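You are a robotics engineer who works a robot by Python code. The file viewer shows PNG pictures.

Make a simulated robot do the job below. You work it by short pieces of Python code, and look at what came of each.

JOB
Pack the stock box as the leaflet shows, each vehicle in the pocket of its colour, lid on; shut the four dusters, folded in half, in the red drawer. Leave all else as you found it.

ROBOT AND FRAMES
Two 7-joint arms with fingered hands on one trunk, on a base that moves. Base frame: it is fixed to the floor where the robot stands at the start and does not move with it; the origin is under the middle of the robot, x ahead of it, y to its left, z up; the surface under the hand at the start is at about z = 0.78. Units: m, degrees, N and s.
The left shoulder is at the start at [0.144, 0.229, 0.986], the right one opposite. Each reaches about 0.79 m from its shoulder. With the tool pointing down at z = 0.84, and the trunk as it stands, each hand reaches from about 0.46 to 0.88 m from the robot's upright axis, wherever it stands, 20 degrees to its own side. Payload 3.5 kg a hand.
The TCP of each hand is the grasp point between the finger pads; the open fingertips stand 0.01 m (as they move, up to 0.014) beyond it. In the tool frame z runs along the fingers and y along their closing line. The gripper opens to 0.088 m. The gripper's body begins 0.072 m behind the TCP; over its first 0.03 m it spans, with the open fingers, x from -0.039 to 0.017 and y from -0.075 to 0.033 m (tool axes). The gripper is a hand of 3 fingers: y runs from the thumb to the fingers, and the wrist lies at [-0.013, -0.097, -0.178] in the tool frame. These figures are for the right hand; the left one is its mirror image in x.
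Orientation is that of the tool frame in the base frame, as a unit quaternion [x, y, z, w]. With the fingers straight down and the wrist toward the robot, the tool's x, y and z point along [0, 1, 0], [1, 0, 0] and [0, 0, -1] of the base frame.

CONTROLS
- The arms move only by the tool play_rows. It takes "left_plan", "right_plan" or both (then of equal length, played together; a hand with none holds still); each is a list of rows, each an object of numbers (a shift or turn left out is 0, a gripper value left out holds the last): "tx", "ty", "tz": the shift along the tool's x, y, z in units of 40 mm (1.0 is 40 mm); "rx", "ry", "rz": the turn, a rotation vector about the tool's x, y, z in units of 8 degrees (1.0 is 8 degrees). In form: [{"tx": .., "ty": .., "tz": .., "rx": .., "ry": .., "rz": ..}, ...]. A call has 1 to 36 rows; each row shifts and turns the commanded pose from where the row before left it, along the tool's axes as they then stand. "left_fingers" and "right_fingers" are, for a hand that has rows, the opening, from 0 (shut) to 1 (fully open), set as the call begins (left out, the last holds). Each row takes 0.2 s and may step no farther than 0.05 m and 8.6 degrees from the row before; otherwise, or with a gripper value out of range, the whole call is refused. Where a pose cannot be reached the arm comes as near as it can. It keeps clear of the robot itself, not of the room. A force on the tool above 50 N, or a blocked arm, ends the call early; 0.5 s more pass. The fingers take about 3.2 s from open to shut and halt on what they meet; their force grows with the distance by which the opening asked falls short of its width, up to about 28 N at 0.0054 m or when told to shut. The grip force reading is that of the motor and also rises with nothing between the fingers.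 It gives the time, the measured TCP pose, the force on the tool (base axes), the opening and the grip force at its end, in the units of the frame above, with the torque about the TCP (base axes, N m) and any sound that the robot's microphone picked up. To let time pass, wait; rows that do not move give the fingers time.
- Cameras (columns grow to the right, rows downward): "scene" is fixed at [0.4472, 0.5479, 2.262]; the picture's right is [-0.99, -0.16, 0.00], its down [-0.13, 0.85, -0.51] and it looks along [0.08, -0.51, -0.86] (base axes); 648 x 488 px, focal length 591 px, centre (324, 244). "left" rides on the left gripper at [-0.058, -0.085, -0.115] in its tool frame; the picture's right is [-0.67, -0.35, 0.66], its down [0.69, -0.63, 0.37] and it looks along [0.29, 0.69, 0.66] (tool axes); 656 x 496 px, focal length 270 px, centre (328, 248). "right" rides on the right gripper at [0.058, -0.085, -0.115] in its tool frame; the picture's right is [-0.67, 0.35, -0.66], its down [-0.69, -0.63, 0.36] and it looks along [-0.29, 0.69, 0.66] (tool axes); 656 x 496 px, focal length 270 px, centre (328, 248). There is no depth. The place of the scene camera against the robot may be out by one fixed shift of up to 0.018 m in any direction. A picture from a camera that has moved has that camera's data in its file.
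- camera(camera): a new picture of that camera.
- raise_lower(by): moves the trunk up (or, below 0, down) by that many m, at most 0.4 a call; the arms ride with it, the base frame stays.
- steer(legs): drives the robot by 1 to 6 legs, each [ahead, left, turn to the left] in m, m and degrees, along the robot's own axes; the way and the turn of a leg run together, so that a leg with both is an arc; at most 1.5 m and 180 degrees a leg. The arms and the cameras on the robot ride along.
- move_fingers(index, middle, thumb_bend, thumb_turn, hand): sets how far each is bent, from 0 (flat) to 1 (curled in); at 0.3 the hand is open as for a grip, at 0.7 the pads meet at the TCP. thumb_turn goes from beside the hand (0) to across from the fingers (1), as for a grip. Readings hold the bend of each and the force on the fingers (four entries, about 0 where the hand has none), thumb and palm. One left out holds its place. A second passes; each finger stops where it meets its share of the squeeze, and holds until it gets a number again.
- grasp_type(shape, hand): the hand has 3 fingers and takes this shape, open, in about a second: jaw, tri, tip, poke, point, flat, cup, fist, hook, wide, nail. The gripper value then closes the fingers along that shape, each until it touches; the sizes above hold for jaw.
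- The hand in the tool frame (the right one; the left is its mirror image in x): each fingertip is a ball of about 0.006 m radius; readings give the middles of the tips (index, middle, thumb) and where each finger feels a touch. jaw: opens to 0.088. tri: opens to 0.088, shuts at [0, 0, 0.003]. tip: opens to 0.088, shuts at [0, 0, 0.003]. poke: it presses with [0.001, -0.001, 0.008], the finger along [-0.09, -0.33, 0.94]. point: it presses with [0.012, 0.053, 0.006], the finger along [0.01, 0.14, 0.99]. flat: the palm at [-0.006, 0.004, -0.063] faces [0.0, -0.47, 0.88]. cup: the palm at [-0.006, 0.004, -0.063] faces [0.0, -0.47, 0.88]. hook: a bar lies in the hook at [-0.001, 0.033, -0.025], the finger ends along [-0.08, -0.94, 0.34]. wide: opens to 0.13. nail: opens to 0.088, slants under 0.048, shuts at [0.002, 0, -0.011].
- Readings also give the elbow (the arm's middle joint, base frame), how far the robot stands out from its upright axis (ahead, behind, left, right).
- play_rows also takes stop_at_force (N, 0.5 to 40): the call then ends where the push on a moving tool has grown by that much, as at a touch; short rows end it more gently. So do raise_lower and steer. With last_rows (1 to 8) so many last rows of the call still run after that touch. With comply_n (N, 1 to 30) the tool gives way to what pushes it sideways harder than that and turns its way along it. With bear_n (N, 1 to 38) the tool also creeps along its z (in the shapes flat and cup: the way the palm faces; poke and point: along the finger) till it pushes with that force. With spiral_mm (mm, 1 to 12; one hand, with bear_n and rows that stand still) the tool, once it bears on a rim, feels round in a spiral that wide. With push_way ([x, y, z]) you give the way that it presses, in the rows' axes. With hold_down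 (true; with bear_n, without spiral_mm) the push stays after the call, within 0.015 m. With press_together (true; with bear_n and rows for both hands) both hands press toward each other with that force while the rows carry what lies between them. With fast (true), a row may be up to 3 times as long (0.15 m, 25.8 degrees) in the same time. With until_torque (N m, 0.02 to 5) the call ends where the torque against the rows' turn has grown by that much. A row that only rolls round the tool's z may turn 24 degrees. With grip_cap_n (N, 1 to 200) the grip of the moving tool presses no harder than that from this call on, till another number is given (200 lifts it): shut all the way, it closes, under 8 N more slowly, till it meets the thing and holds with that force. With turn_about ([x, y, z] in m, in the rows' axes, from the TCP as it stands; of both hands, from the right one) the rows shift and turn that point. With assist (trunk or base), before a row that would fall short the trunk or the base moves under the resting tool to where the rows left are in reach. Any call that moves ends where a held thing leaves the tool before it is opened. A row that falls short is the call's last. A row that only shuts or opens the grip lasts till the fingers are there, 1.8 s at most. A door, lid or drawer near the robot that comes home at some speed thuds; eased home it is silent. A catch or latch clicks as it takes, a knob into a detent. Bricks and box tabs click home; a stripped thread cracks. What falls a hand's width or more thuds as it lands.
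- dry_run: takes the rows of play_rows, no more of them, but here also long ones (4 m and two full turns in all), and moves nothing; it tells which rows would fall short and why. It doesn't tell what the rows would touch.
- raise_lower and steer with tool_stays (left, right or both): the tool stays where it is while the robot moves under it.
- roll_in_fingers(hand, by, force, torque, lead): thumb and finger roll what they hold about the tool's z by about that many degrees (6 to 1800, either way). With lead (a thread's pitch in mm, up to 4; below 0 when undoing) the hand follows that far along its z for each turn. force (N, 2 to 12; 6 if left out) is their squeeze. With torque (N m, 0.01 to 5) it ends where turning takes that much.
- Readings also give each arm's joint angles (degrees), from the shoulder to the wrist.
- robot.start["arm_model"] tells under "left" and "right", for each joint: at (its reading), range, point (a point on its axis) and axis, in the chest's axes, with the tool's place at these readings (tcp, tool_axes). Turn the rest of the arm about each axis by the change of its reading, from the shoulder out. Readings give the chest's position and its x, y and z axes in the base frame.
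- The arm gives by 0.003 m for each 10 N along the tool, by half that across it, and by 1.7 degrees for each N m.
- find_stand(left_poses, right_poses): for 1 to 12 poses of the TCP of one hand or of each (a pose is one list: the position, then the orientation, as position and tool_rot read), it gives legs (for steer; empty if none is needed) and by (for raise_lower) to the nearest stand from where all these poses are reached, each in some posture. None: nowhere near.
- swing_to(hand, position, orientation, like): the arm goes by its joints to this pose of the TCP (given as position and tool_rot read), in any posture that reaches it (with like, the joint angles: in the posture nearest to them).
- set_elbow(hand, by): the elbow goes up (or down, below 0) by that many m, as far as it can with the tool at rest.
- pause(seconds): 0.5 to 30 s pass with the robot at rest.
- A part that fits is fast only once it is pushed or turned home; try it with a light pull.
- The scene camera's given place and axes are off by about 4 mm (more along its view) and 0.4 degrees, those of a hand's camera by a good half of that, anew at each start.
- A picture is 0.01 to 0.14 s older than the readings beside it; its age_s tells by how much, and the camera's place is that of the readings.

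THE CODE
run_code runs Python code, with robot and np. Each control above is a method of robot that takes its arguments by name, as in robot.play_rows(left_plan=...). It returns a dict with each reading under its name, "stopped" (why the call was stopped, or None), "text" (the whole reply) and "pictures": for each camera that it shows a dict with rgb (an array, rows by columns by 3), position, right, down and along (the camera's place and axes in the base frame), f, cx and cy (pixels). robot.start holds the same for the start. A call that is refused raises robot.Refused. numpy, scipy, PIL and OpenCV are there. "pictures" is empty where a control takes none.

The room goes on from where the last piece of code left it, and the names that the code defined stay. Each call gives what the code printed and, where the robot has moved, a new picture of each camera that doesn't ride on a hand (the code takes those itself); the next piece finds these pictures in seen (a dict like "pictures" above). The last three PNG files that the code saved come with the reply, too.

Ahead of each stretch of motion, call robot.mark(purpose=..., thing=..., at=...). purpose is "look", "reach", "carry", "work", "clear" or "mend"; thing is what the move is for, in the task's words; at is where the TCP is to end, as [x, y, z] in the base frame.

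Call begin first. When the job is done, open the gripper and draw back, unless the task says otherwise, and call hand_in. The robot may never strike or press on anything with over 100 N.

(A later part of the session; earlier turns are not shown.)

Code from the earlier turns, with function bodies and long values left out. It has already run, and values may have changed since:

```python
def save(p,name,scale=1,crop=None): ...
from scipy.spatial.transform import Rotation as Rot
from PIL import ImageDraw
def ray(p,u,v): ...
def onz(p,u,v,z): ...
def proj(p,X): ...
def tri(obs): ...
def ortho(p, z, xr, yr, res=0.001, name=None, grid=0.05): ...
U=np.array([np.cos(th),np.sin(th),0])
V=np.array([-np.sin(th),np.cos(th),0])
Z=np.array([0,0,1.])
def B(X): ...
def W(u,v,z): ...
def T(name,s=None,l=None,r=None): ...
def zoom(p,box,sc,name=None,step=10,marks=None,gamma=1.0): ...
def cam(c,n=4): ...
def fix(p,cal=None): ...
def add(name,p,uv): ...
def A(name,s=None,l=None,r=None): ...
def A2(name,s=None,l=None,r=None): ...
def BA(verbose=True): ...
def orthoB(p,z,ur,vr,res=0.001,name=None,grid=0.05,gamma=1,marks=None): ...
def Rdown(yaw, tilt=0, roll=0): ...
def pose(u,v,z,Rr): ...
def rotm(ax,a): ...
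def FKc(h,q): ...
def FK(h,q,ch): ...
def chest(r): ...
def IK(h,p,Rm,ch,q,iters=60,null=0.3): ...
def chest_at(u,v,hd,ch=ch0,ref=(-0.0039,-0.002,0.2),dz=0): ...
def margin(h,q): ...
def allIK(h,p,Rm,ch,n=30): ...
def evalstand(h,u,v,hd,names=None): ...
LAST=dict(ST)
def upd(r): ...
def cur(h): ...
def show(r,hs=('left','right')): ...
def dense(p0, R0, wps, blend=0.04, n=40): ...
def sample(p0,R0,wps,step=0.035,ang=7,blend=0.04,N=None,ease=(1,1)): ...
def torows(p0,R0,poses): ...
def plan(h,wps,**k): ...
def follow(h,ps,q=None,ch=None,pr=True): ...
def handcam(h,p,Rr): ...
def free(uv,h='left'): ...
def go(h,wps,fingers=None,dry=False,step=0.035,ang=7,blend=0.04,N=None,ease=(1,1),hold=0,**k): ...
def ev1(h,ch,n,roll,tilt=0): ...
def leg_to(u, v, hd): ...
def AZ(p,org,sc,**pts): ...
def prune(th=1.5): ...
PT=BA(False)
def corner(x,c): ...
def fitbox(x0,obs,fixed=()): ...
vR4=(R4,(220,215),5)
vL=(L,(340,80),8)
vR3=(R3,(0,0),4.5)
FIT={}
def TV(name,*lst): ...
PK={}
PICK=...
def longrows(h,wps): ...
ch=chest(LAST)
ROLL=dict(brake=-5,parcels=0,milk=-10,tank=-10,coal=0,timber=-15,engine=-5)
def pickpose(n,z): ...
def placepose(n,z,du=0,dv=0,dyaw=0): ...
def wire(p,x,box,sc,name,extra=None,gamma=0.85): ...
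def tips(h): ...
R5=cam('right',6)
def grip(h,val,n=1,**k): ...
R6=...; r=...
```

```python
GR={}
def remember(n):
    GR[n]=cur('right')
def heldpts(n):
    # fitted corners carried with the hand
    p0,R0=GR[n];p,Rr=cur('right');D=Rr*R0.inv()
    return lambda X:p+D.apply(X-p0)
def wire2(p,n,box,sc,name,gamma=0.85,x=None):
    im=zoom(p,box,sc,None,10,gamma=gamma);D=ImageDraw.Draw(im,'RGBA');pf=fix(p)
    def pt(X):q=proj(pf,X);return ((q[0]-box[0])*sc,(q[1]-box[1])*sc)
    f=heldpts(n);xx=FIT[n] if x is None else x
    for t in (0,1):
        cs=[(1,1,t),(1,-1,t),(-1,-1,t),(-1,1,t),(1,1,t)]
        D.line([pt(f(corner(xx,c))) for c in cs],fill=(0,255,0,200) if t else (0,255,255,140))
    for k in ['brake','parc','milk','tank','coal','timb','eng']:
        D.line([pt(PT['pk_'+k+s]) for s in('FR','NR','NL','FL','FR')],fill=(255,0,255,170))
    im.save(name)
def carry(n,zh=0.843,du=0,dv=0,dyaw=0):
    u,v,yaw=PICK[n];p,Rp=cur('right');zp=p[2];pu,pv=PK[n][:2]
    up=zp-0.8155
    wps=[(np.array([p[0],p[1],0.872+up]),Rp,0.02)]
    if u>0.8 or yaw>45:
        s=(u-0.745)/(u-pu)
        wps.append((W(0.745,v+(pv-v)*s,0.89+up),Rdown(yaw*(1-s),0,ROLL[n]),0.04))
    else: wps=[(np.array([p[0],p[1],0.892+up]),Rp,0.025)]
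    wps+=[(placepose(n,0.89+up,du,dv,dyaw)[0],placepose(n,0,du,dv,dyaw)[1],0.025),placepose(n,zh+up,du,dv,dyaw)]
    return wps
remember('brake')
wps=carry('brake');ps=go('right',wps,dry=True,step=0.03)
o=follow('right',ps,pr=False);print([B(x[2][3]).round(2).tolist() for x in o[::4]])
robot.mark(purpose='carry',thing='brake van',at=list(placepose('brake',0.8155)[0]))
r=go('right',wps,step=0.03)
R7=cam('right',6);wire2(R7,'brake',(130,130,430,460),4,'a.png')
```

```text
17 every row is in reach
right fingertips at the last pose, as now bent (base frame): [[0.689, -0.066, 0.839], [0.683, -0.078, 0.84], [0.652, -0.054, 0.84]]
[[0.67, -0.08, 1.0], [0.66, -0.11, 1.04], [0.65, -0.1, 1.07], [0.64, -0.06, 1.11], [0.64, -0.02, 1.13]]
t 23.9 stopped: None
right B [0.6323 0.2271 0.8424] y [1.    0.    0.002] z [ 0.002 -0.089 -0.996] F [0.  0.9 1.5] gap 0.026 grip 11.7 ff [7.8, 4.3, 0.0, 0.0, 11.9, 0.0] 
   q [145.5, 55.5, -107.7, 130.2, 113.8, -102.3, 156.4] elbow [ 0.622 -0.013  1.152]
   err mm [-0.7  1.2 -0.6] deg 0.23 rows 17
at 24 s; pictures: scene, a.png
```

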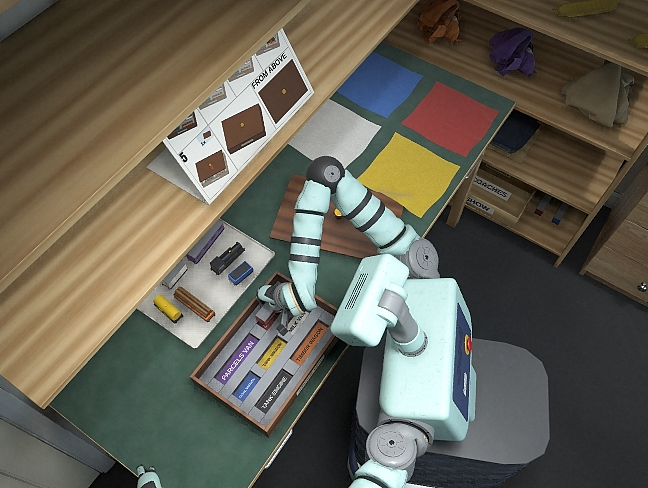

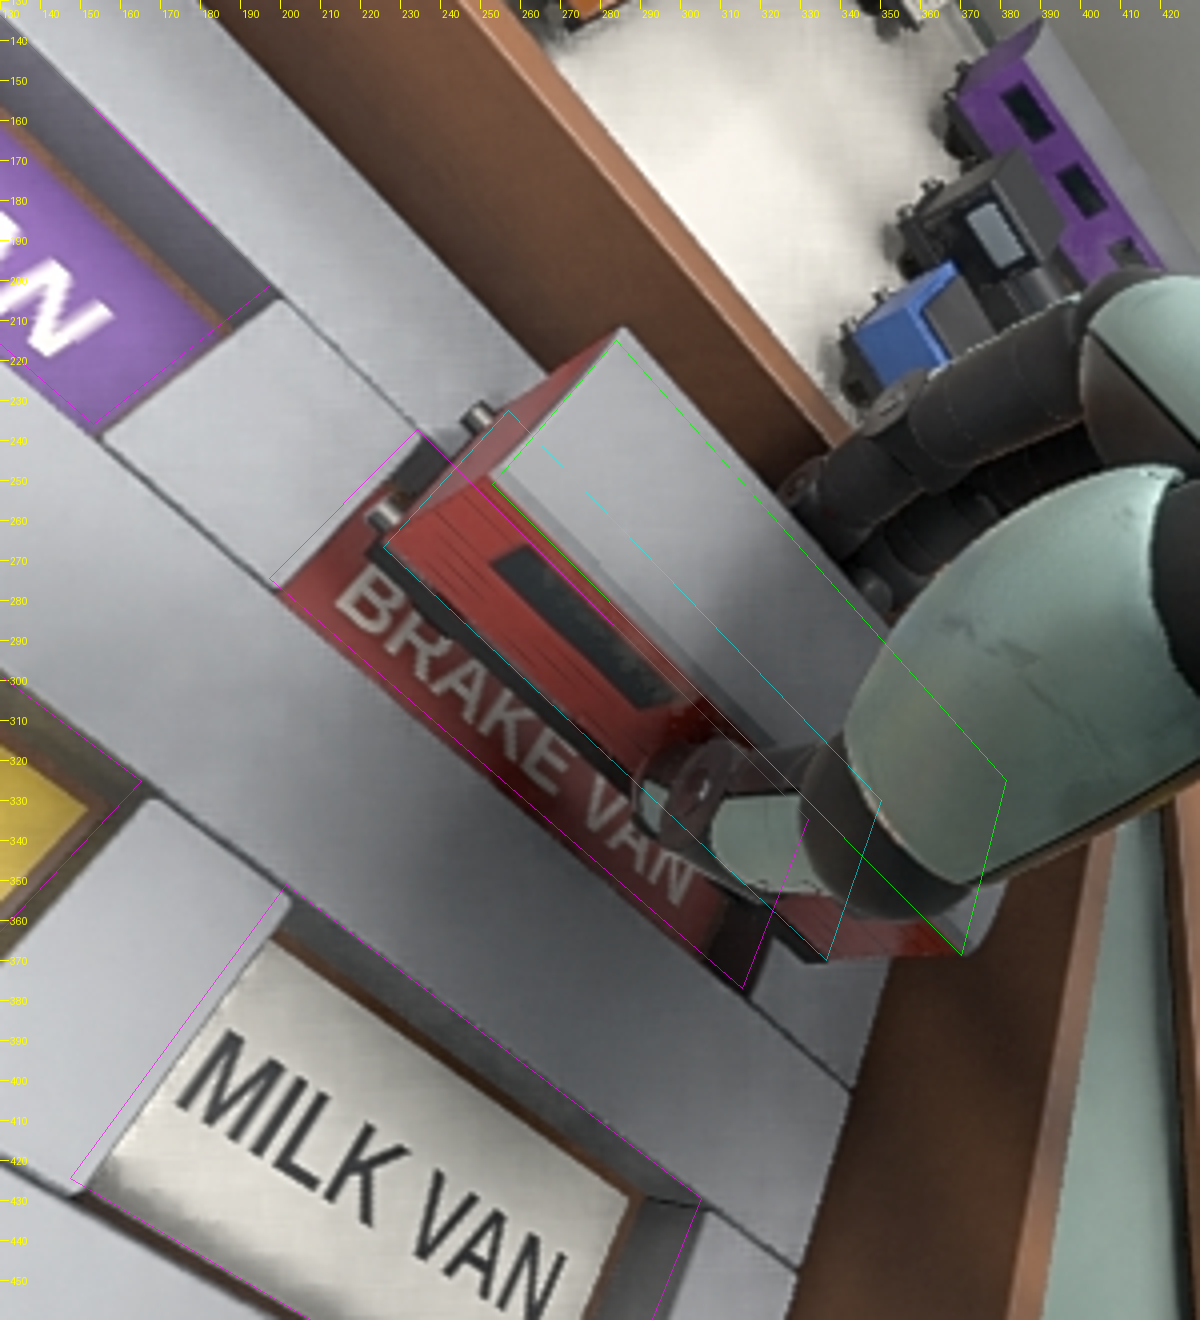

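```python
def pkoff(p,org,sc,**pts):
    pf=fix(p);ds=[]
    for n,(x,y) in pts.items():
        X=PT['pk_'+n];d=B(onz(pf,org[0]+x/sc,org[1]+y/sc,X[2]))-B(X);ds.append(d);print(n,(d*1000).round(1))
    return np.mean(ds,0)
d=pkoff(R7,(130,130),4,brakeNL=(277,590),brakeFL=(431,440),brakeNR=(750,1000),milkFL=(292,900),milkNL=(80,1195),milkFR=(706,1210),parcFR=(281,297),parcNR=(103,436));print(d)
# the van: this picture and the two at the tray
vR5=(R5,(130,130),4);vR6=(R6,(130,130),4)
ob=[(vR4,[((-1,-1,1),(316,372)),((-1,1,1),(358,246)),((-1,-1,0),(238,388))]),
 (vR5,[((-1,-1,1),(360,550)),((-1,1,1),(491,407)),((-1,-1,0),(281,596)),((1,-1,0),(686,954)),((1,-1,1),(796,949))]),
 (vL,[((-1,-1,1),(592,1056)),((-1,1,1),(466,1102)),((-1,-1,0),(642,1112)),((-1,1,0),(522,1154)),((1,-1,1),(540,736)),((1,-1,0),(590,800))]),
 (vR3,[((-1,-1,1),(838,205)),((1,-1,1),(1092,283)),((-1,1,1),(803,122)),((-1,-1,0),(806,258)),((1,-1,0),(1062,335))])]
xb=fitbox(FIT['brake'],ob)
x0=FIT['brake'].copy();x0[3:]=xb[3:]
p,Rr=cur('right');x0[:3]=[*B(p)[:2],-np.pi/2];x0[5:]+=p[2]-GR['brake'][0][2]
xh=fitbox(x0,[((R7,(130,130),4),[((-1,-1,1),(491,477)),((-1,1,1),(622,326)),((-1,-1,0),(383,542)),((1,-1,0),(826,958)),((1,-1,1),(964,953))])],fixed=(3,4,5,6))
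print('van-TCP',xh[:2]-B(p)[:2])
```

```text
brakeNL [-0.6 -1.8  0. ]
brakeFL [ 0.4 -2.7  0. ]
brakeNR [-0.7 -2.5  0. ]
milkFL [-1.  -1.8  0. ]
milkNL [-0.8 -1.9  0. ]
milkFR [-0.9 -1.7  0. ]
parcFR [-0.3 -2.2  0. ]
parcNR [-0.4 -1.8  0. ]
[-0.0005 -0.0021  0.    ]
u 0.8019 v 0.2713 yaw -3.3 L 0.0927 W 0.0307 zt 0.8252 zb 0.7991 rms 0.68 max 2.1
u 0.6320 v 0.2280 yaw -90.2 L 0.0927 W 0.0307 zt 0.8521 zb 0.8261 rms 0.4 max 0.9
van-TCP [-0.0003  0.001 ]
at 24 s; pictures: none, as the robot has not moved
```

```python
def lower(n,du,dv,dyaw=0,zend=0.813,zmid=None):
    p,Rr=cur('right');b=B(p)
    R2=Rot.from_euler('z',dyaw,degrees=True)*Rr
    zm=zmid or b[2]-0.007
    r=go('right',[(W(b[0]+du,b[1]+dv,zm),R2,0.003),(W(b[0]+du,b[1]+dv,zend),R2)],step=0.006,stop_at_force=6,ease=(0,0))
    print(r['text'].split('\n')[0])
    return r
r=lower('brake',0.0005,-0.0042,0.3,0.8125)
R8=cam('right',6);wire2(R8,'brake',(130,130,430,460),4,'a.png')
```

```text
t 25.6 stopped: stopped in row 6 (right hand): the force on the tool changed by as much as was asked; the commanded pose now lies on the row's line, as far along as the tool got
right B [0.6332 0.2229 0.8237] y [1.    0.    0.005] z [ 0.005 -0.089 -0.996] F [-1.2  0.7  0.4] gap 0.0252 grip 11.7 ff [7.1, 5.8, 0.0, 0.0, 12.1, 0.1] 
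   q [143.3, 55.0, -109.1, 131.4, 110.2, -101.5, 158.3] elbow [ 0.628 -0.01   1.142]
   err mm [ 0.5  0.  11.2] deg 0.33 rows 6
time: 25.6
at 26 s; pictures: scene, a.png
```

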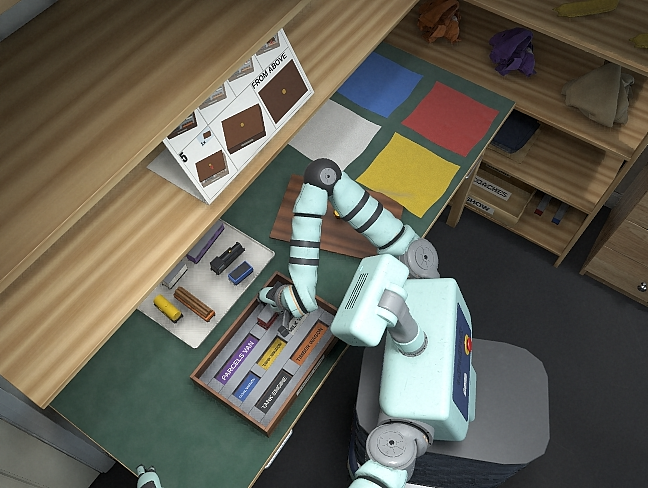

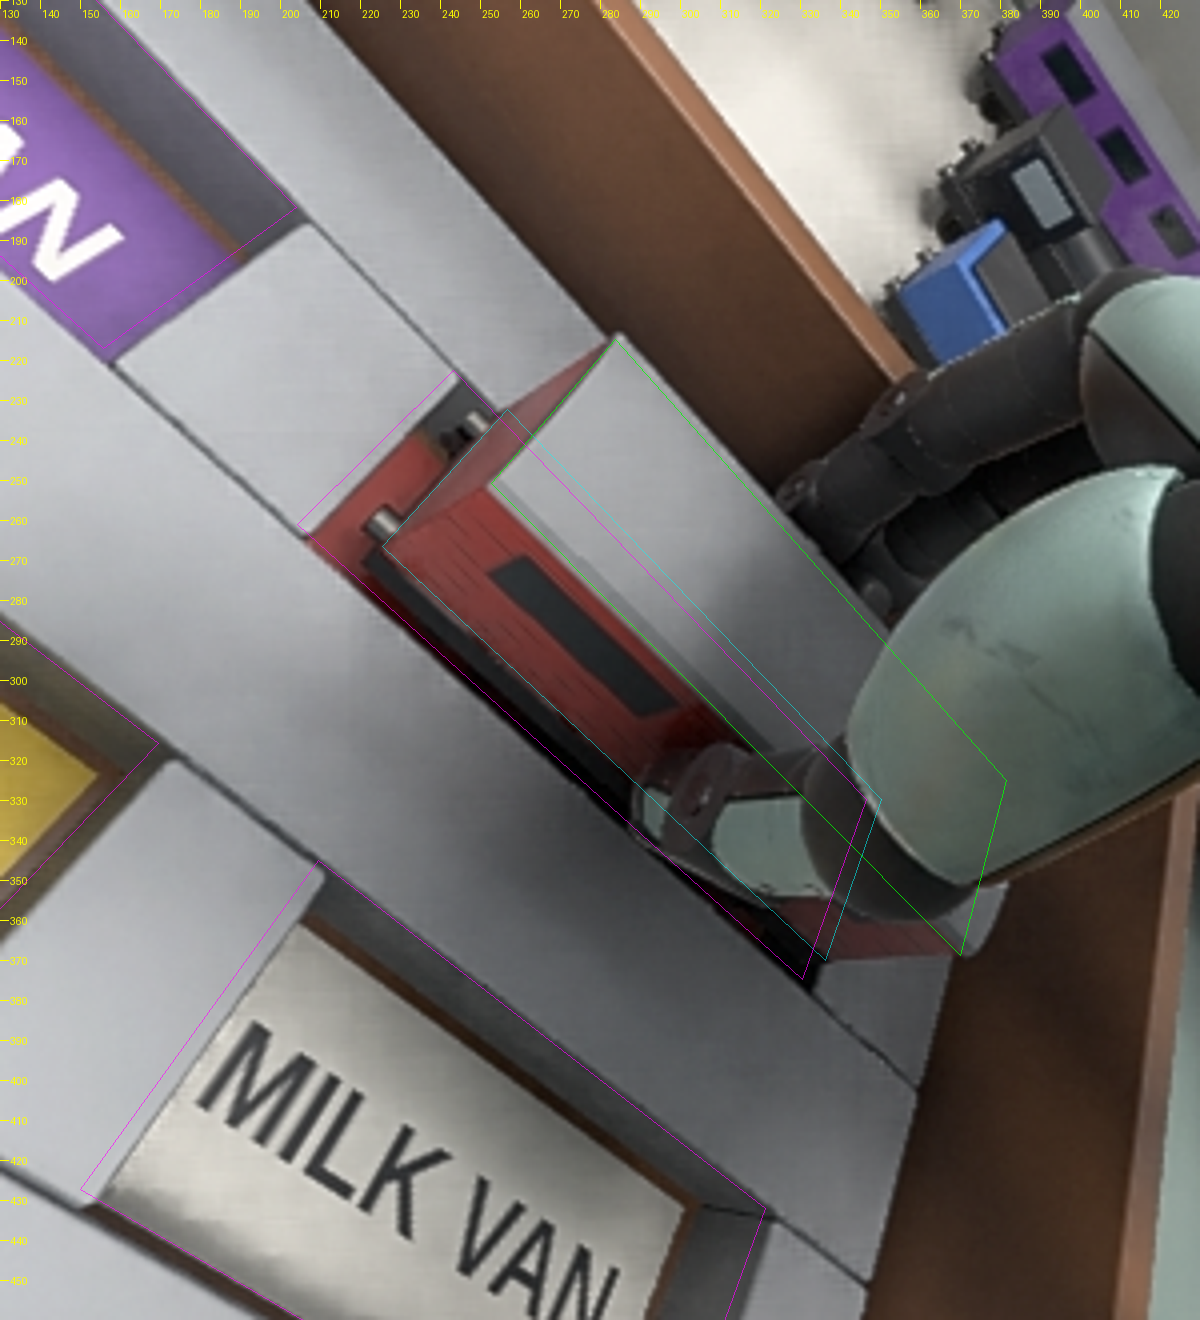

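```python
def intool(p,h,uv,x):
    o,d=ray(fix(p),*uv);pp,Rr=cur(h);o=Rr.inv().apply(o-pp);d=Rr.inv().apply(d);return o+d*(x-o[0])/d[0]
zoom(R8,(280,180,440,360),7,'a.png',10,gamma=0.6)
S3=cam('scene',6);zoom(S3,(240,265,330,345),12,'b.png',10,gamma=0.8)
for nm,px in [('PIP pin',(897,400)),('PIP top',(915,375)),('DIP pin',(795,493)),('DIP top',(805,472)),('prox top',(1075,298)),('knuckle',(1130,268))]:
    print(nm,[intool(R8,'right',(130+px[0]/4,130+px[1]/4),x).round(4) for x in (0.008,0.014)])
print(r['text'])
for px in [(620,0),(905,365)]:print('rim inner',B(onz(fix(R8),130+(px[0]-35)/4,130+px[1]/4,0.84)))
```

```text
PIP pin [array([ 0.008 ,  0.0417, -0.0192]), array([ 0.014 ,  0.0263, -0.0307])]
PIP top [array([ 0.008 ,  0.0471, -0.021 ]), array([ 0.014 ,  0.0311, -0.0323])]
DIP pin [array([ 0.008 ,  0.0289, -0.002 ]), array([ 0.014 ,  0.015 , -0.0156])]
DIP top [array([ 0.008 ,  0.0344, -0.0015]), array([ 0.014 ,  0.0199, -0.0152])]
prox top [array([ 0.008 ,  0.0416, -0.0524]), array([ 0.014 ,  0.0262, -0.0599])]
knuckle [array([ 0.008 ,  0.0411, -0.0611]), array([ 0.014 ,  0.0258, -0.0675])]
time: 25.6
left_position: [0.7847, 0.4315, 0.9692]
left_tool_rot: [0.924, 0.383, -0.002, 0.001]
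left_wrist_force: [-1.9, 0.3, 0.0]
left_moment: [-0.07, -0.26, 0.2]
left_finger_gap: 0.0876
left_finger_force: 0.1
left_shape: jaw
left_bend: [0.3, 0.3, 0.3, 0.97]
left_finger forces: [0.0, 0.0, 0.1, 0.0, 0.0, 0.0]
left_fingertips: [[-0.0053, 0.0487, 0.0023], [0.0093, 0.05, 0.0033], [0.0004, -0.0499, 0.0008]]
left_joint angles: [107.5, 94.6, -63.6, 80.8, 147.3, -90.9, -2.7]
left_elbow: [0.453, 0.549, 1.054]
right_position: [0.6681, -0.0656, 0.8237]
right_tool_rot: [0.843, 0.537, -0.036, 0.026]
right_wrist_force: [-0.8, 1.2, 0.4]
right_moment: [0.0, 0.03, -0.01]
right_finger_gap: 0.0252
right_finger_force: 11.7
right_shape: jaw
right_bend: [0.59, 0.59, 0.58, 1.0]
right_finger forces: [7.1, 5.8, 0.0, 0.0, 12.1, 0.1]
right_fingertips: [[0.0042, 0.0179, 0.0024], [-0.0092, 0.0184, 0.0038], [-0.001, -0.0202, 0.0023]]
right_touch: [[0.0041, 0.014, 0.0028], [-0.0095, 0.0152, 0.0032], [-0.0011, -0.0171, 0.0025]]
right_joint angles: [143.3, 55.0, -109.1, 131.4, 110.2, -101.5, 158.3]
right_elbow: [0.565, -0.275, 1.142]
right joints allow a turn about the tool's z of: [60.0, -160.0]
trunk travel left (down, up): [-0.068, 0.387]
robot x, y, heading: [0.1814, 0.0514, -0.1]
stands out: [0.66, 0.25, 0.56, 0.4]
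chest position: [0.27, 0.0534, 0.9697]
chest axes: [[0.9227, -0.0006, -0.3855], [0.0001, 1.0, -0.0013], [0.3855, 0.0011, 0.9227]]
stopped in row 6 (right hand): the force on the tool changed by as much as was asked; the commanded pose now lies on the row's line, as far along as the tool got
rim inner [0.6785 0.3041 0.84  ]
rim inner [0.6782 0.2384 0.84  ]
at 26 s; pictures: a.png, b.png
```

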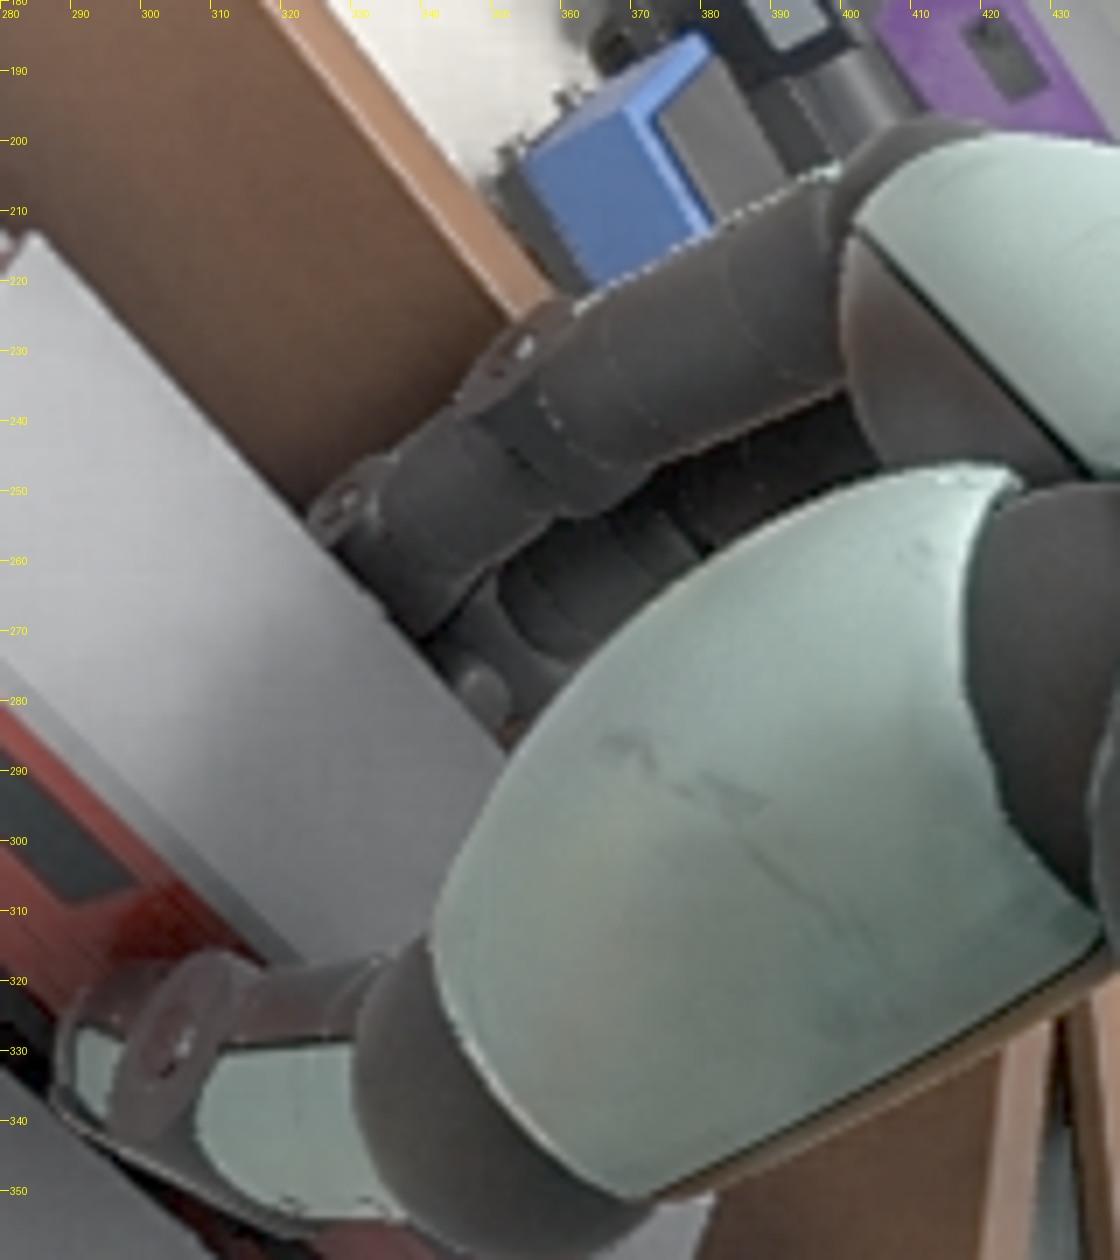

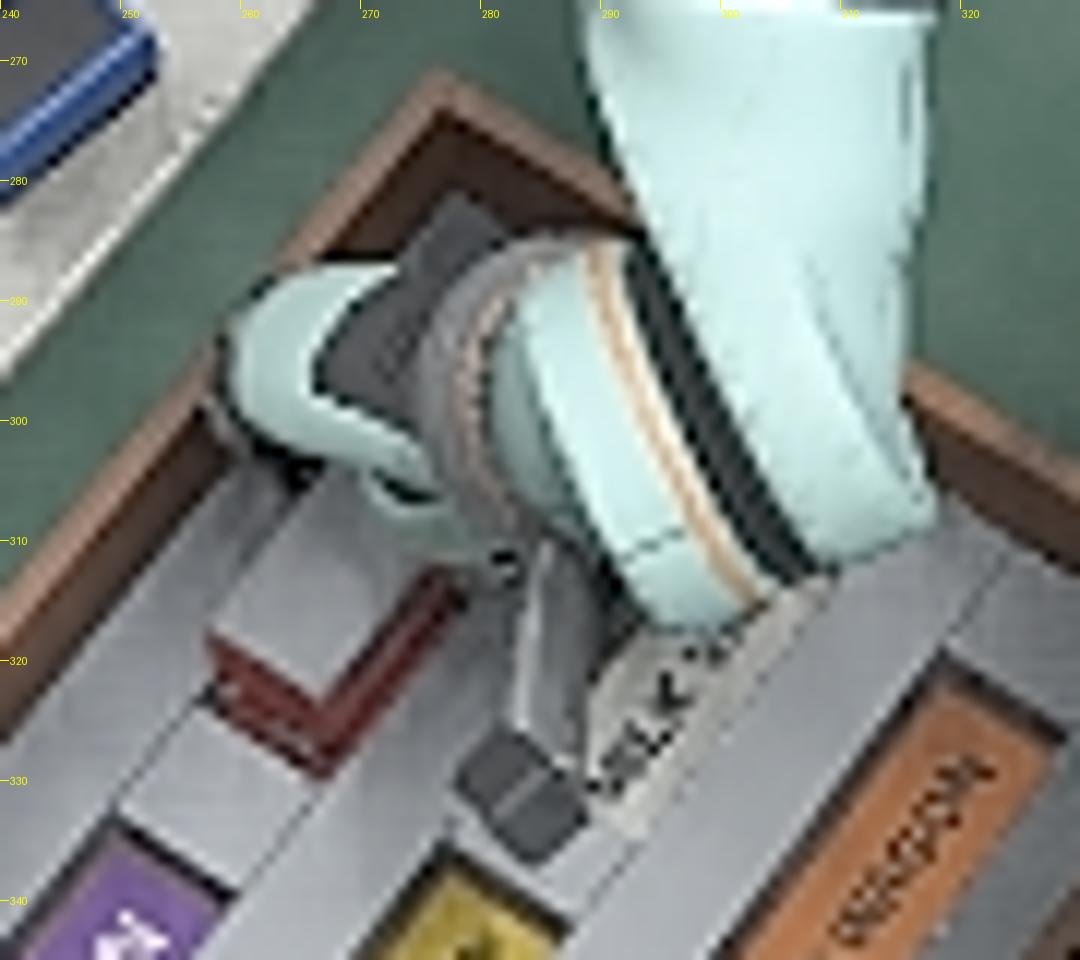

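```python
p,Rr=cur('right');piv=p-0.031*Z
D=Rot.from_rotvec(-np.radians(7)*V)
print(B(D.apply(Z)))
p1=piv+D.apply(p-piv)+0.0004*U;R1=D*Rr
wps=[(p1-0.001*Z,R1,0.002),(np.array([p1[0],p1[1],0.8145]),R1)]
ps=go('right',wps,dry=True,step=0.005,ang=3.5,ease=(0,0))
r=go('right',wps,step=0.005,ang=3.5,stop_at_force=6,ease=(0,0));print(r['right_fingertips'])
R8=cam('right',6);wire2(R8,'brake',(130,130,430,460),4,'a.png')
```

```text
[-0.1219 -0.      0.9925]
4 every row is in reach
right fingertips at the last pose, as now bent (base frame): [[0.683, -0.069, 0.814], [0.678, -0.081, 0.815], [0.647, -0.057, 0.81]]
t 27.2 stopped: stopped in row 4 (right hand): the force on the tool changed by as much as was asked; the commanded pose now lies on the row's line, as far along as the tool got
right B [0.6301 0.2229 0.8186] y [0.993 0.001 0.118] z [ 0.118 -0.09  -0.989] F [-0.3 -0.   1.1] gap 0.0252 grip 12.3 ff [8.1, 3.6, 0.1, 0.1, 11.6, 0.0] 
   q [145.5, 50.1, -112.5, 134.1, 107.3, -104.6, 168.1] elbow [0.62  0.014 1.15 ]
   err mm [ 0.3 -0.   4.1] deg 0.51 rows 4
[[0.0052, 0.018, 0.0034], [-0.0098, 0.0192, 0.003], [-0.001, -0.0202, 0.0023]]
at 27 s; pictures: scene, a.png
```

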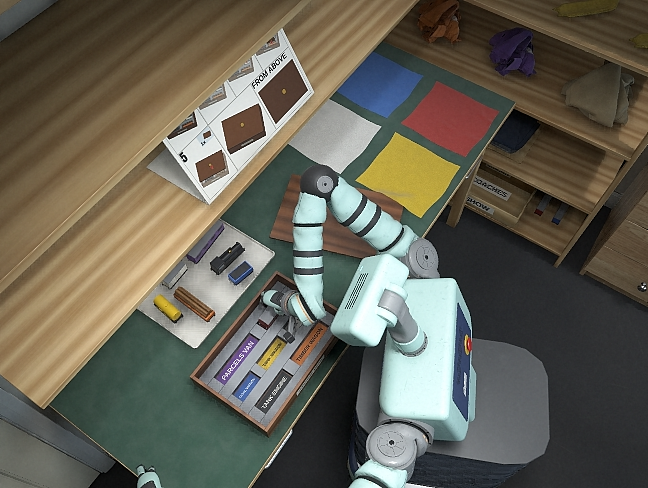

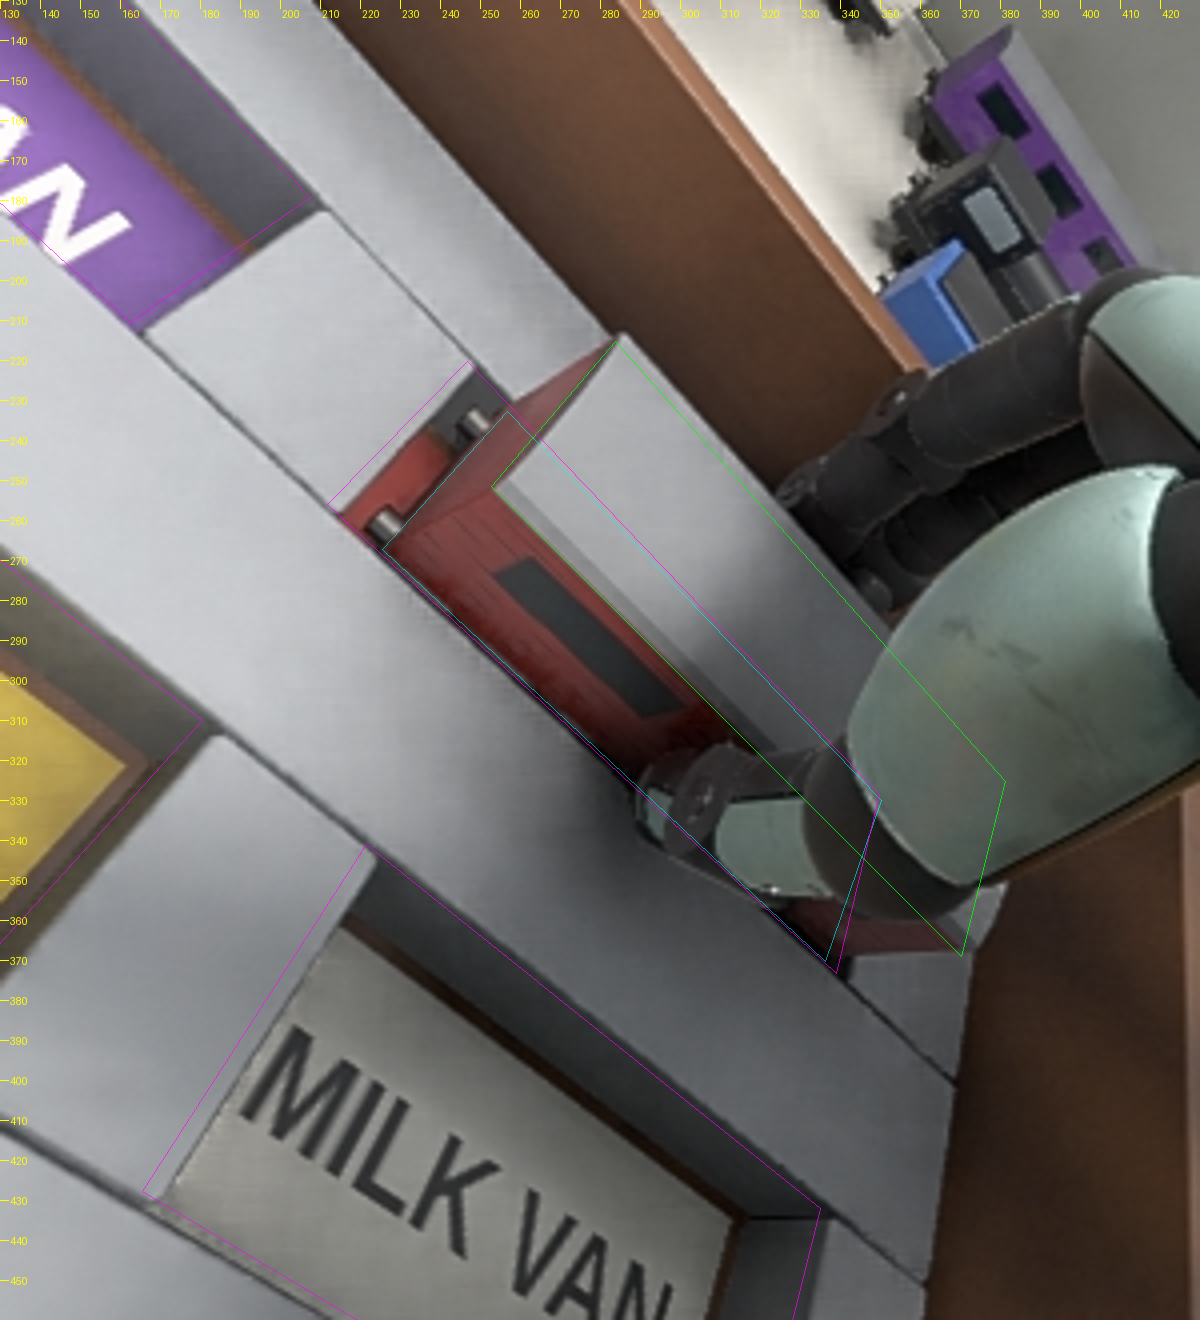

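```python
TILT=dict(brake=0,parcels=10,milk=5,tank=5,coal=8,timber=0,engine=0)
def pickpose(n,z):
    u,v,yaw=PICK[n];return W(u,v,z),Rdown(yaw,TILT[n],ROLL[n])
def placepose(n,z,du=0,dv=0,dyaw=0): return W(PK[n][0]+du,PK[n][1]+dv,z),Rdown(0.15+dyaw,TILT[n],ROLL[n])
robot.mark(purpose='clear',thing='brake van',at=list(cur('right')[0]+0.06*Z))
r=grip('right',0.40)
p,Rr=cur('right')
wps=[(p+0.062*Z,Rr,0.025),(W(0.89,0.168,0.868),pickpose('parcels',0)[1],0.025),pickpose('parcels',0.85)]
ps=go('right',wps,dry=True)
o=follow('right',ps,pr=False);print([B(x[2][3]).round(2).tolist() for x in o[::3]],[B(x[2][5]).round(2).tolist() for x in o[::3]])
R9=cam('right',4);wire2(R9,'brake',(130,130,430,460),3,'a.png')
```

```text
t 28.3 stopped: None
right B [0.6302 0.2232 0.8179] y [0.992 0.001 0.126] z [ 0.126 -0.085 -0.988] F [-0.  -0.2  0.2] gap 0.034 grip 0.1 ff [0.1, 0.1, 0.0, 0.1, 0.0, 0.0] 
   q [145.5, 49.9, -112.7, 134.3, 106.9, -104.8, 168.8] elbow [0.62  0.016 1.15 ]
   tips [[0.0042, 0.0235, 0.0036], [-0.0099, 0.0229, 0.0042], [-0.0008, -0.024, 0.0011]]
12 every row is in reach
right fingertips at the last pose, as now bent (base frame): [[0.928, -0.246, 0.85], [0.923, -0.261, 0.85], [0.882, -0.236, 0.844]]
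[[0.62, 0.01, 1.15], [0.63, -0.06, 1.13], [0.65, -0.11, 1.08], [0.65, -0.12, 1.04]] [[0.51, 0.23, 1.0], [0.57, 0.21, 1.04], [0.67, 0.18, 1.03], [0.77, 0.14, 1.02]]
at 28 s; pictures: scene, a.png
```

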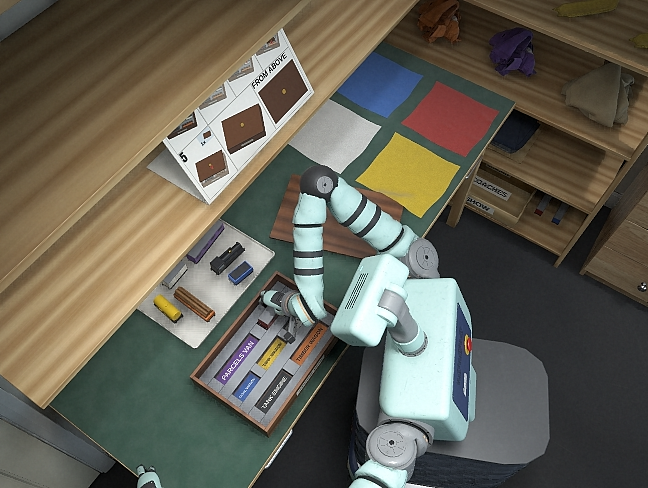

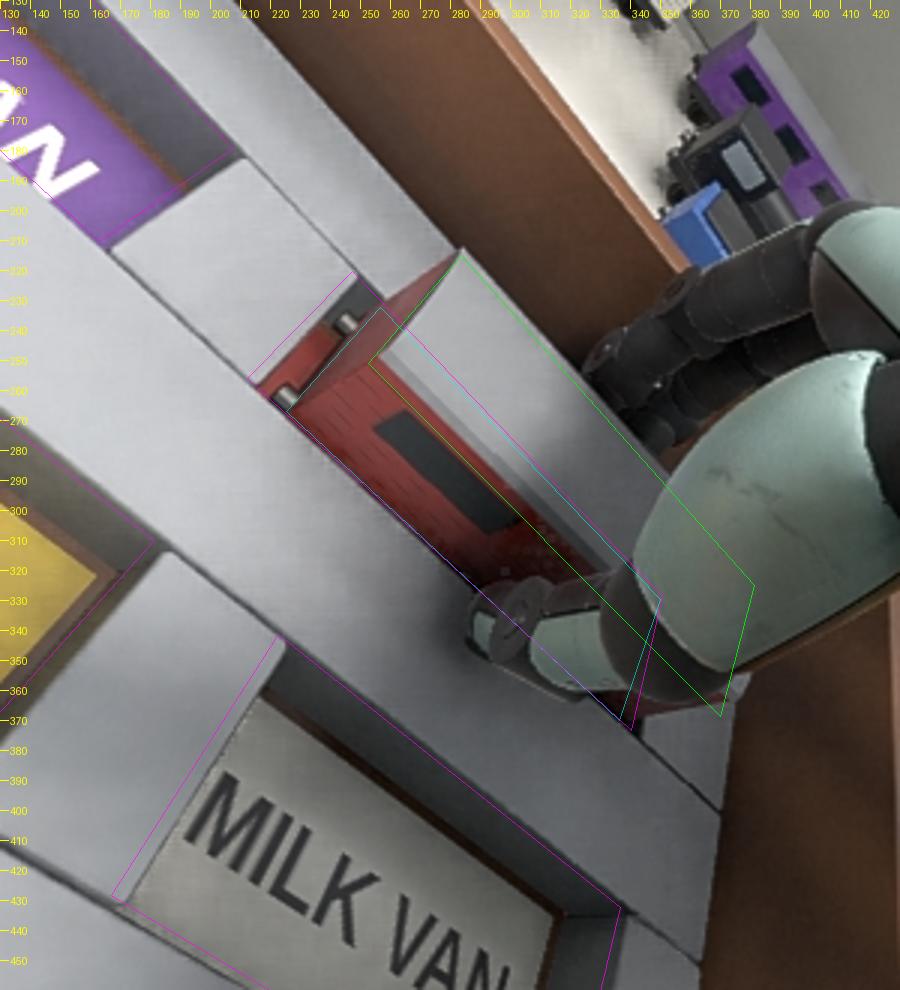

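```python
wps[0]=(wps[0][0]+0.002*U,wps[0][1],0.025)
robot.mark(purpose='reach',thing='parcels van',at=list(pickpose('parcels',0.816)[0]))
r=go('right',wps)
R10=cam('right',6);wire(R10,[FIT['parcels'],FIT['milk']],(130,110,470,470),3.5,'a.png',tips('right'))
```

```text
t 31.1 stopped: None
right B [0.923  0.1614 0.8504] y [0.981 0.085 0.174] z [ 0.174  0.01  -0.985] F [-1.3  0.9  1.4] gap 0.0344 grip 0.1 ff [0.0, 0.0, 0.0, 0.0, 0.0, 0.0] 
   q [122.8, 73.0, -101.2, 91.8, 80.4, -70.5, 98.1] elbow [ 0.65  -0.107  1.066]
   err mm [ 0.7 -0.3  0.4] deg 0.31 rows 12
at 31 s; pictures: scene, a.png
```

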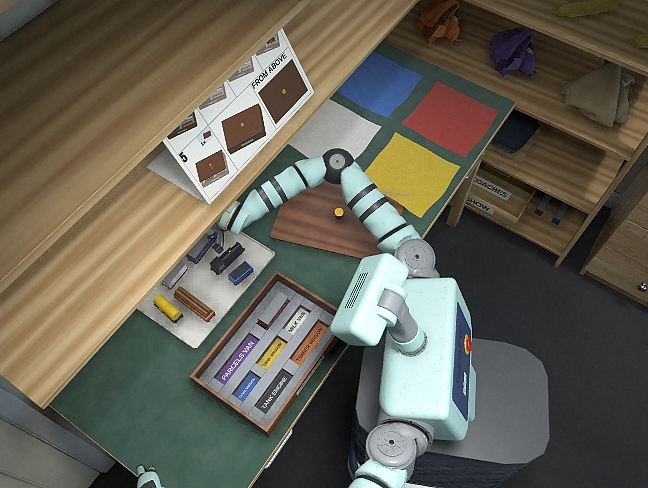

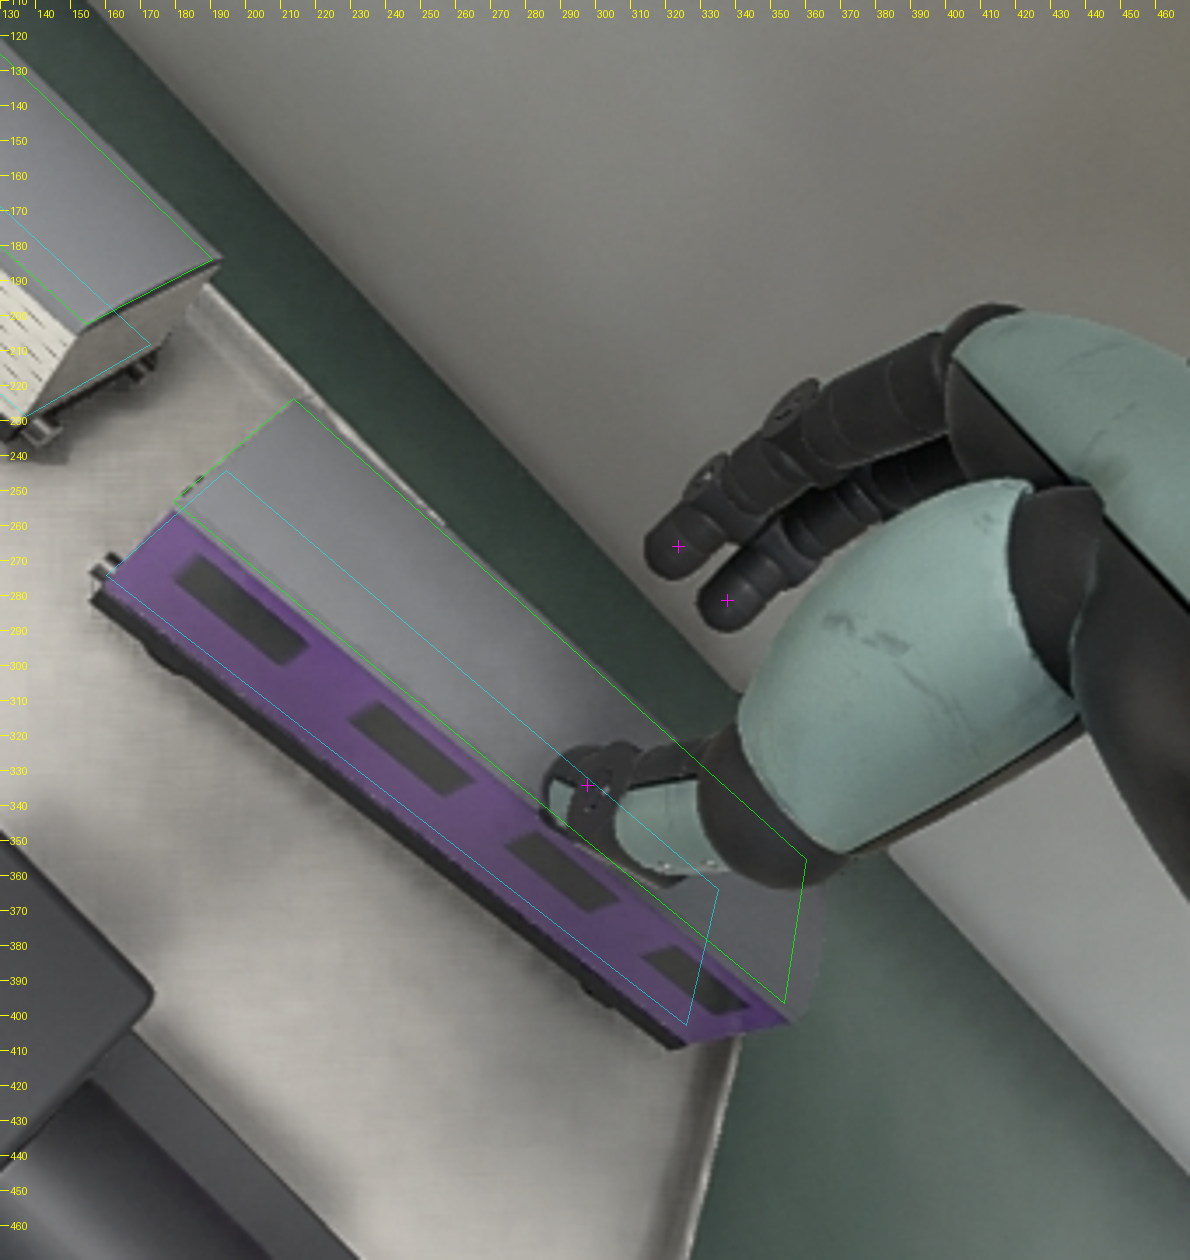

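```python
x0=FIT['parcels'].copy();x0[3:]=[0.1365,0.0295,0.8238,0.7978]
FIT['parcels']=fitbox(x0,[((R10,(130,110),3.5),[((1,1,1),(174,508)),((1,1,0),(101,580)),((1,-1,1),(293,399)),((-1,1,1),(790,1022)),((-1,1,0),(687,1041))])],fixed=(3,4,5,6))
x0=FIT['milk'].copy();x0[3:]=[0.073,0.0295,0.8238,0.7978]
fitbox(x0,[((R10,(130,110),3.5),[((-1,1,1),(78,331)),((-1,-1,1),(222,262)),((-1,1,0),(20,425))])],fixed=(2,3,4,5,6))
x=FIT['parcels'];PICK['parcels']=(x[0],x[1],np.degrees(x[2])-90)
def descend_grip(n,z=0.816,op=0.48,cap=12):
    p,Rr=cur('right');pp,Rp=pickpose(n,z)
    r=go('right',[(np.array([pp[0],pp[1],p[2]-0.01]),Rp,0.004),(pp,Rp)],step=0.012,stop_at_force=8,fingers=op,ease=(0,0))
    if r['stopped'] is None:
        r=grip('right',0.0,grip_cap_n=cap);remember(n);print(r.get('right_touch'))
    return r
r=descend_grip('parcels',0.817)
R11=cam('right',6);wire(R11,[FIT['parcels']],(130,110,470,470),3.5,'a.png',tips('right'))
```

```text
u 0.9202 v 0.1606 yaw 94.3 L 0.1365 W 0.0295 zt 0.8238 zb 0.7978 rms 0.57 max 1.5
u 0.9232 v 0.2919 yaw 92.9 L 0.0730 W 0.0295 zt 0.8238 zb 0.7978 rms 0.62 max 1.9
t 32.8 stopped: None
right B [0.9194 0.1609 0.8163] y [0.982 0.082 0.171] z [ 0.171  0.016 -0.985] F [-0.9  0.1  1.6] gap 0.0408 grip 0.0 ff [0.0, 0.0, 0.0, 0.1, 0.0, 0.0] 
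   q [120.3, 72.2, -103.6, 93.0, 75.5, -67.1, 102.1] elbow [ 0.654 -0.106  1.056]
   err mm [-0.8  0.3 -0.7] deg 0.53 rows 3
t 34.2 stopped: None
right B [0.9195 0.1612 0.8163] y [0.982 0.082 0.171] z [ 0.171  0.016 -0.985] F [-0.8  0.2  1.7] gap 0.0264 grip 12.0 ff [7.2, 3.8, 0.0, 0.0, 11.0, 0.0] 
   q [120.3, 72.2, -103.5, 93.0, 75.6, -67.2, 102.1] elbow [ 0.654 -0.106  1.056]
   tips [[0.0046, 0.0183, 0.0027], [-0.0091, 0.0185, 0.0034], [0.0001, -0.0194, 0.0019]]
[[0.0049, 0.0147, 0.0023], [-0.0088, 0.0136, 0.003], [0.0003, -0.0158, 0.0036]]
at 34 s; pictures: scene, a.png
```

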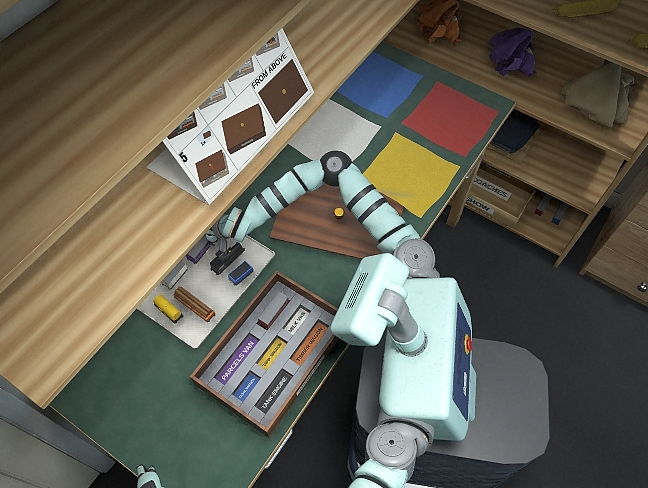

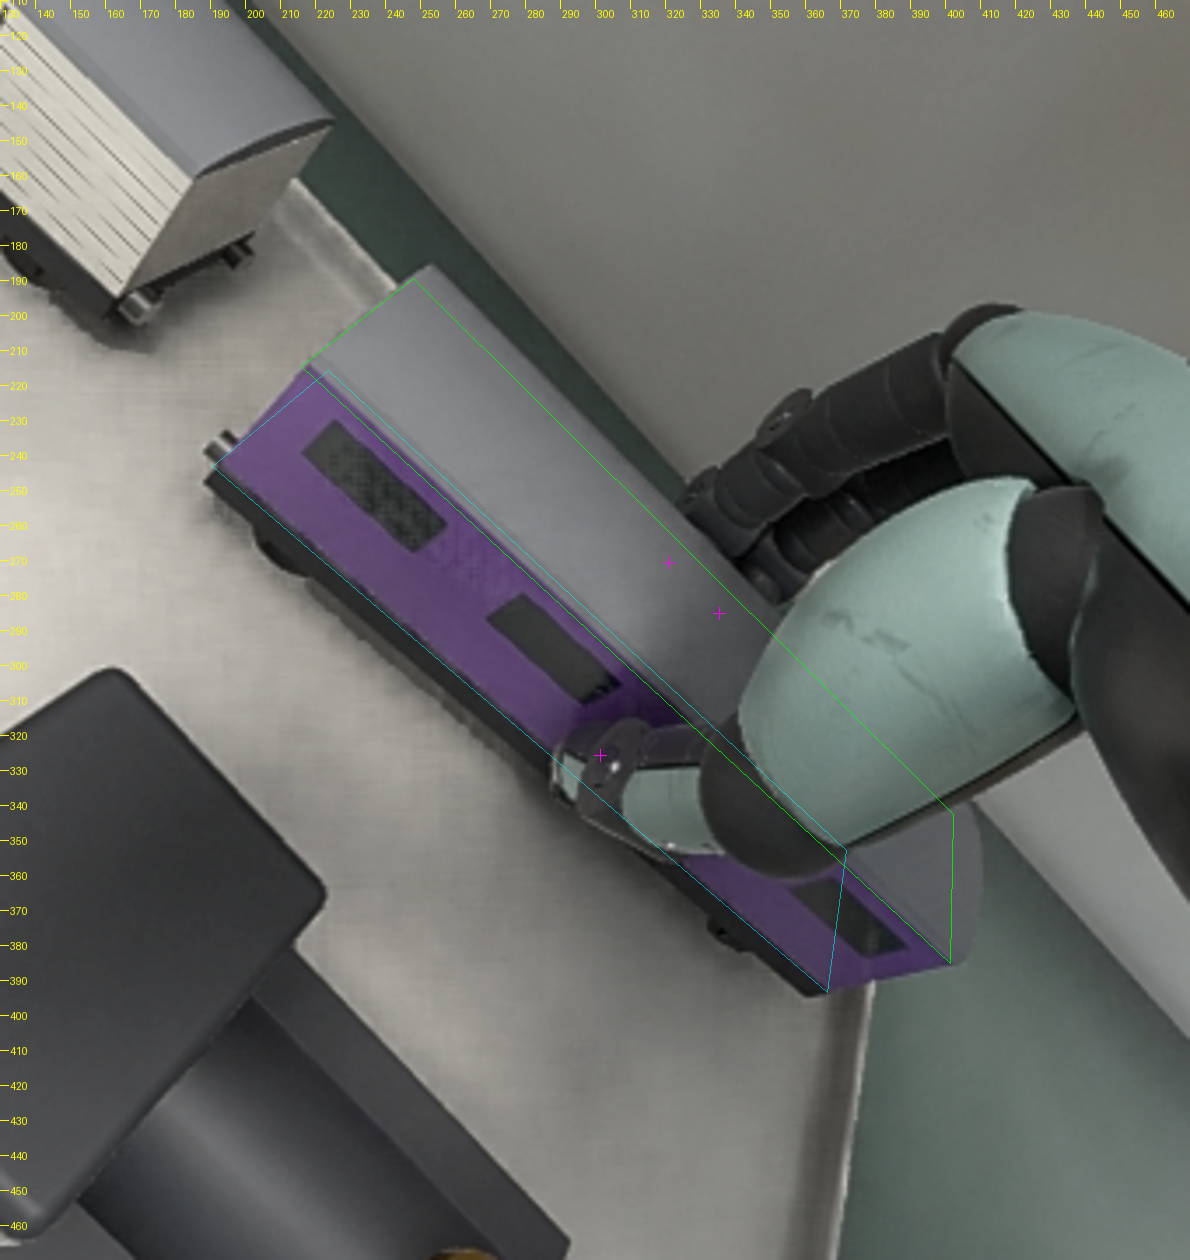

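```python
def carry(n,zh=0.843,du=0,dv=-0.002,dyaw=0):
    u,v,yaw=PICK[n];p,Rp=cur('right');zp=p[2];pu,pv=PK[n][:2]
    up=zp-0.8155
    if u>0.8:
        s=(u-0.745)/(u-pu)
        wps=[(np.array([p[0],p[1],0.874+up]),Rp,0.015),(W(0.745,v+(pv-v)*s,0.888+up),Rdown(yaw*(1-s),TILT[n],ROLL[n]),0.04)]
    else: wps=[(np.array([p[0],p[1],0.892+up]),Rp,0.025)]
    wps+=[(placepose(n,0.888+up,du,dv,dyaw)[0],placepose(n,0,du,dv,dyaw)[1],0.02),placepose(n,zh+up,du,dv,dyaw)]
    return wps
def do_carry(n,thing,**k):
    wps=carry(n,**k);rows,ps=plan('right',wps,step=0.03)
    d=robot.dry_run(right_plan=rows+torows(*ps[-1],[(ps[-1][0]-0.028*Z,ps[-1][1])]))['text'];print(d.split('\n')[0])
    if 'every row is in reach' not in d:return None
    robot.mark(purpose='carry',thing=thing,at=list(placepose(n,0.8155)[0]))
    return go('right',wps,step=0.03)
r=do_carry('parcels','parcels van')
R12=cam('right',6);wire2(R12,'parcels',(130,110,470,470),3.5,'a.png')
```

```text
every row is in reach
t 38.7 stopped: None
right B [0.6335 0.3805 0.8436] y [ 0.985 -0.005  0.175] z [ 0.175 -0.003 -0.985] F [-0.   1.7  0.1] gap 0.0256 grip 12.2 ff [7.0, 4.2, 0.0, 0.1, 11.2, 0.1] 
   q [144.9, 28.2, -106.5, 103.0, 111.1, -102.9, 160.6] elbow [0.585 0.124 1.138]
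   err mm [ 1.2  1.2 -0.2] deg 0.52 rows 17
at 39 s; pictures: scene, a.png
```

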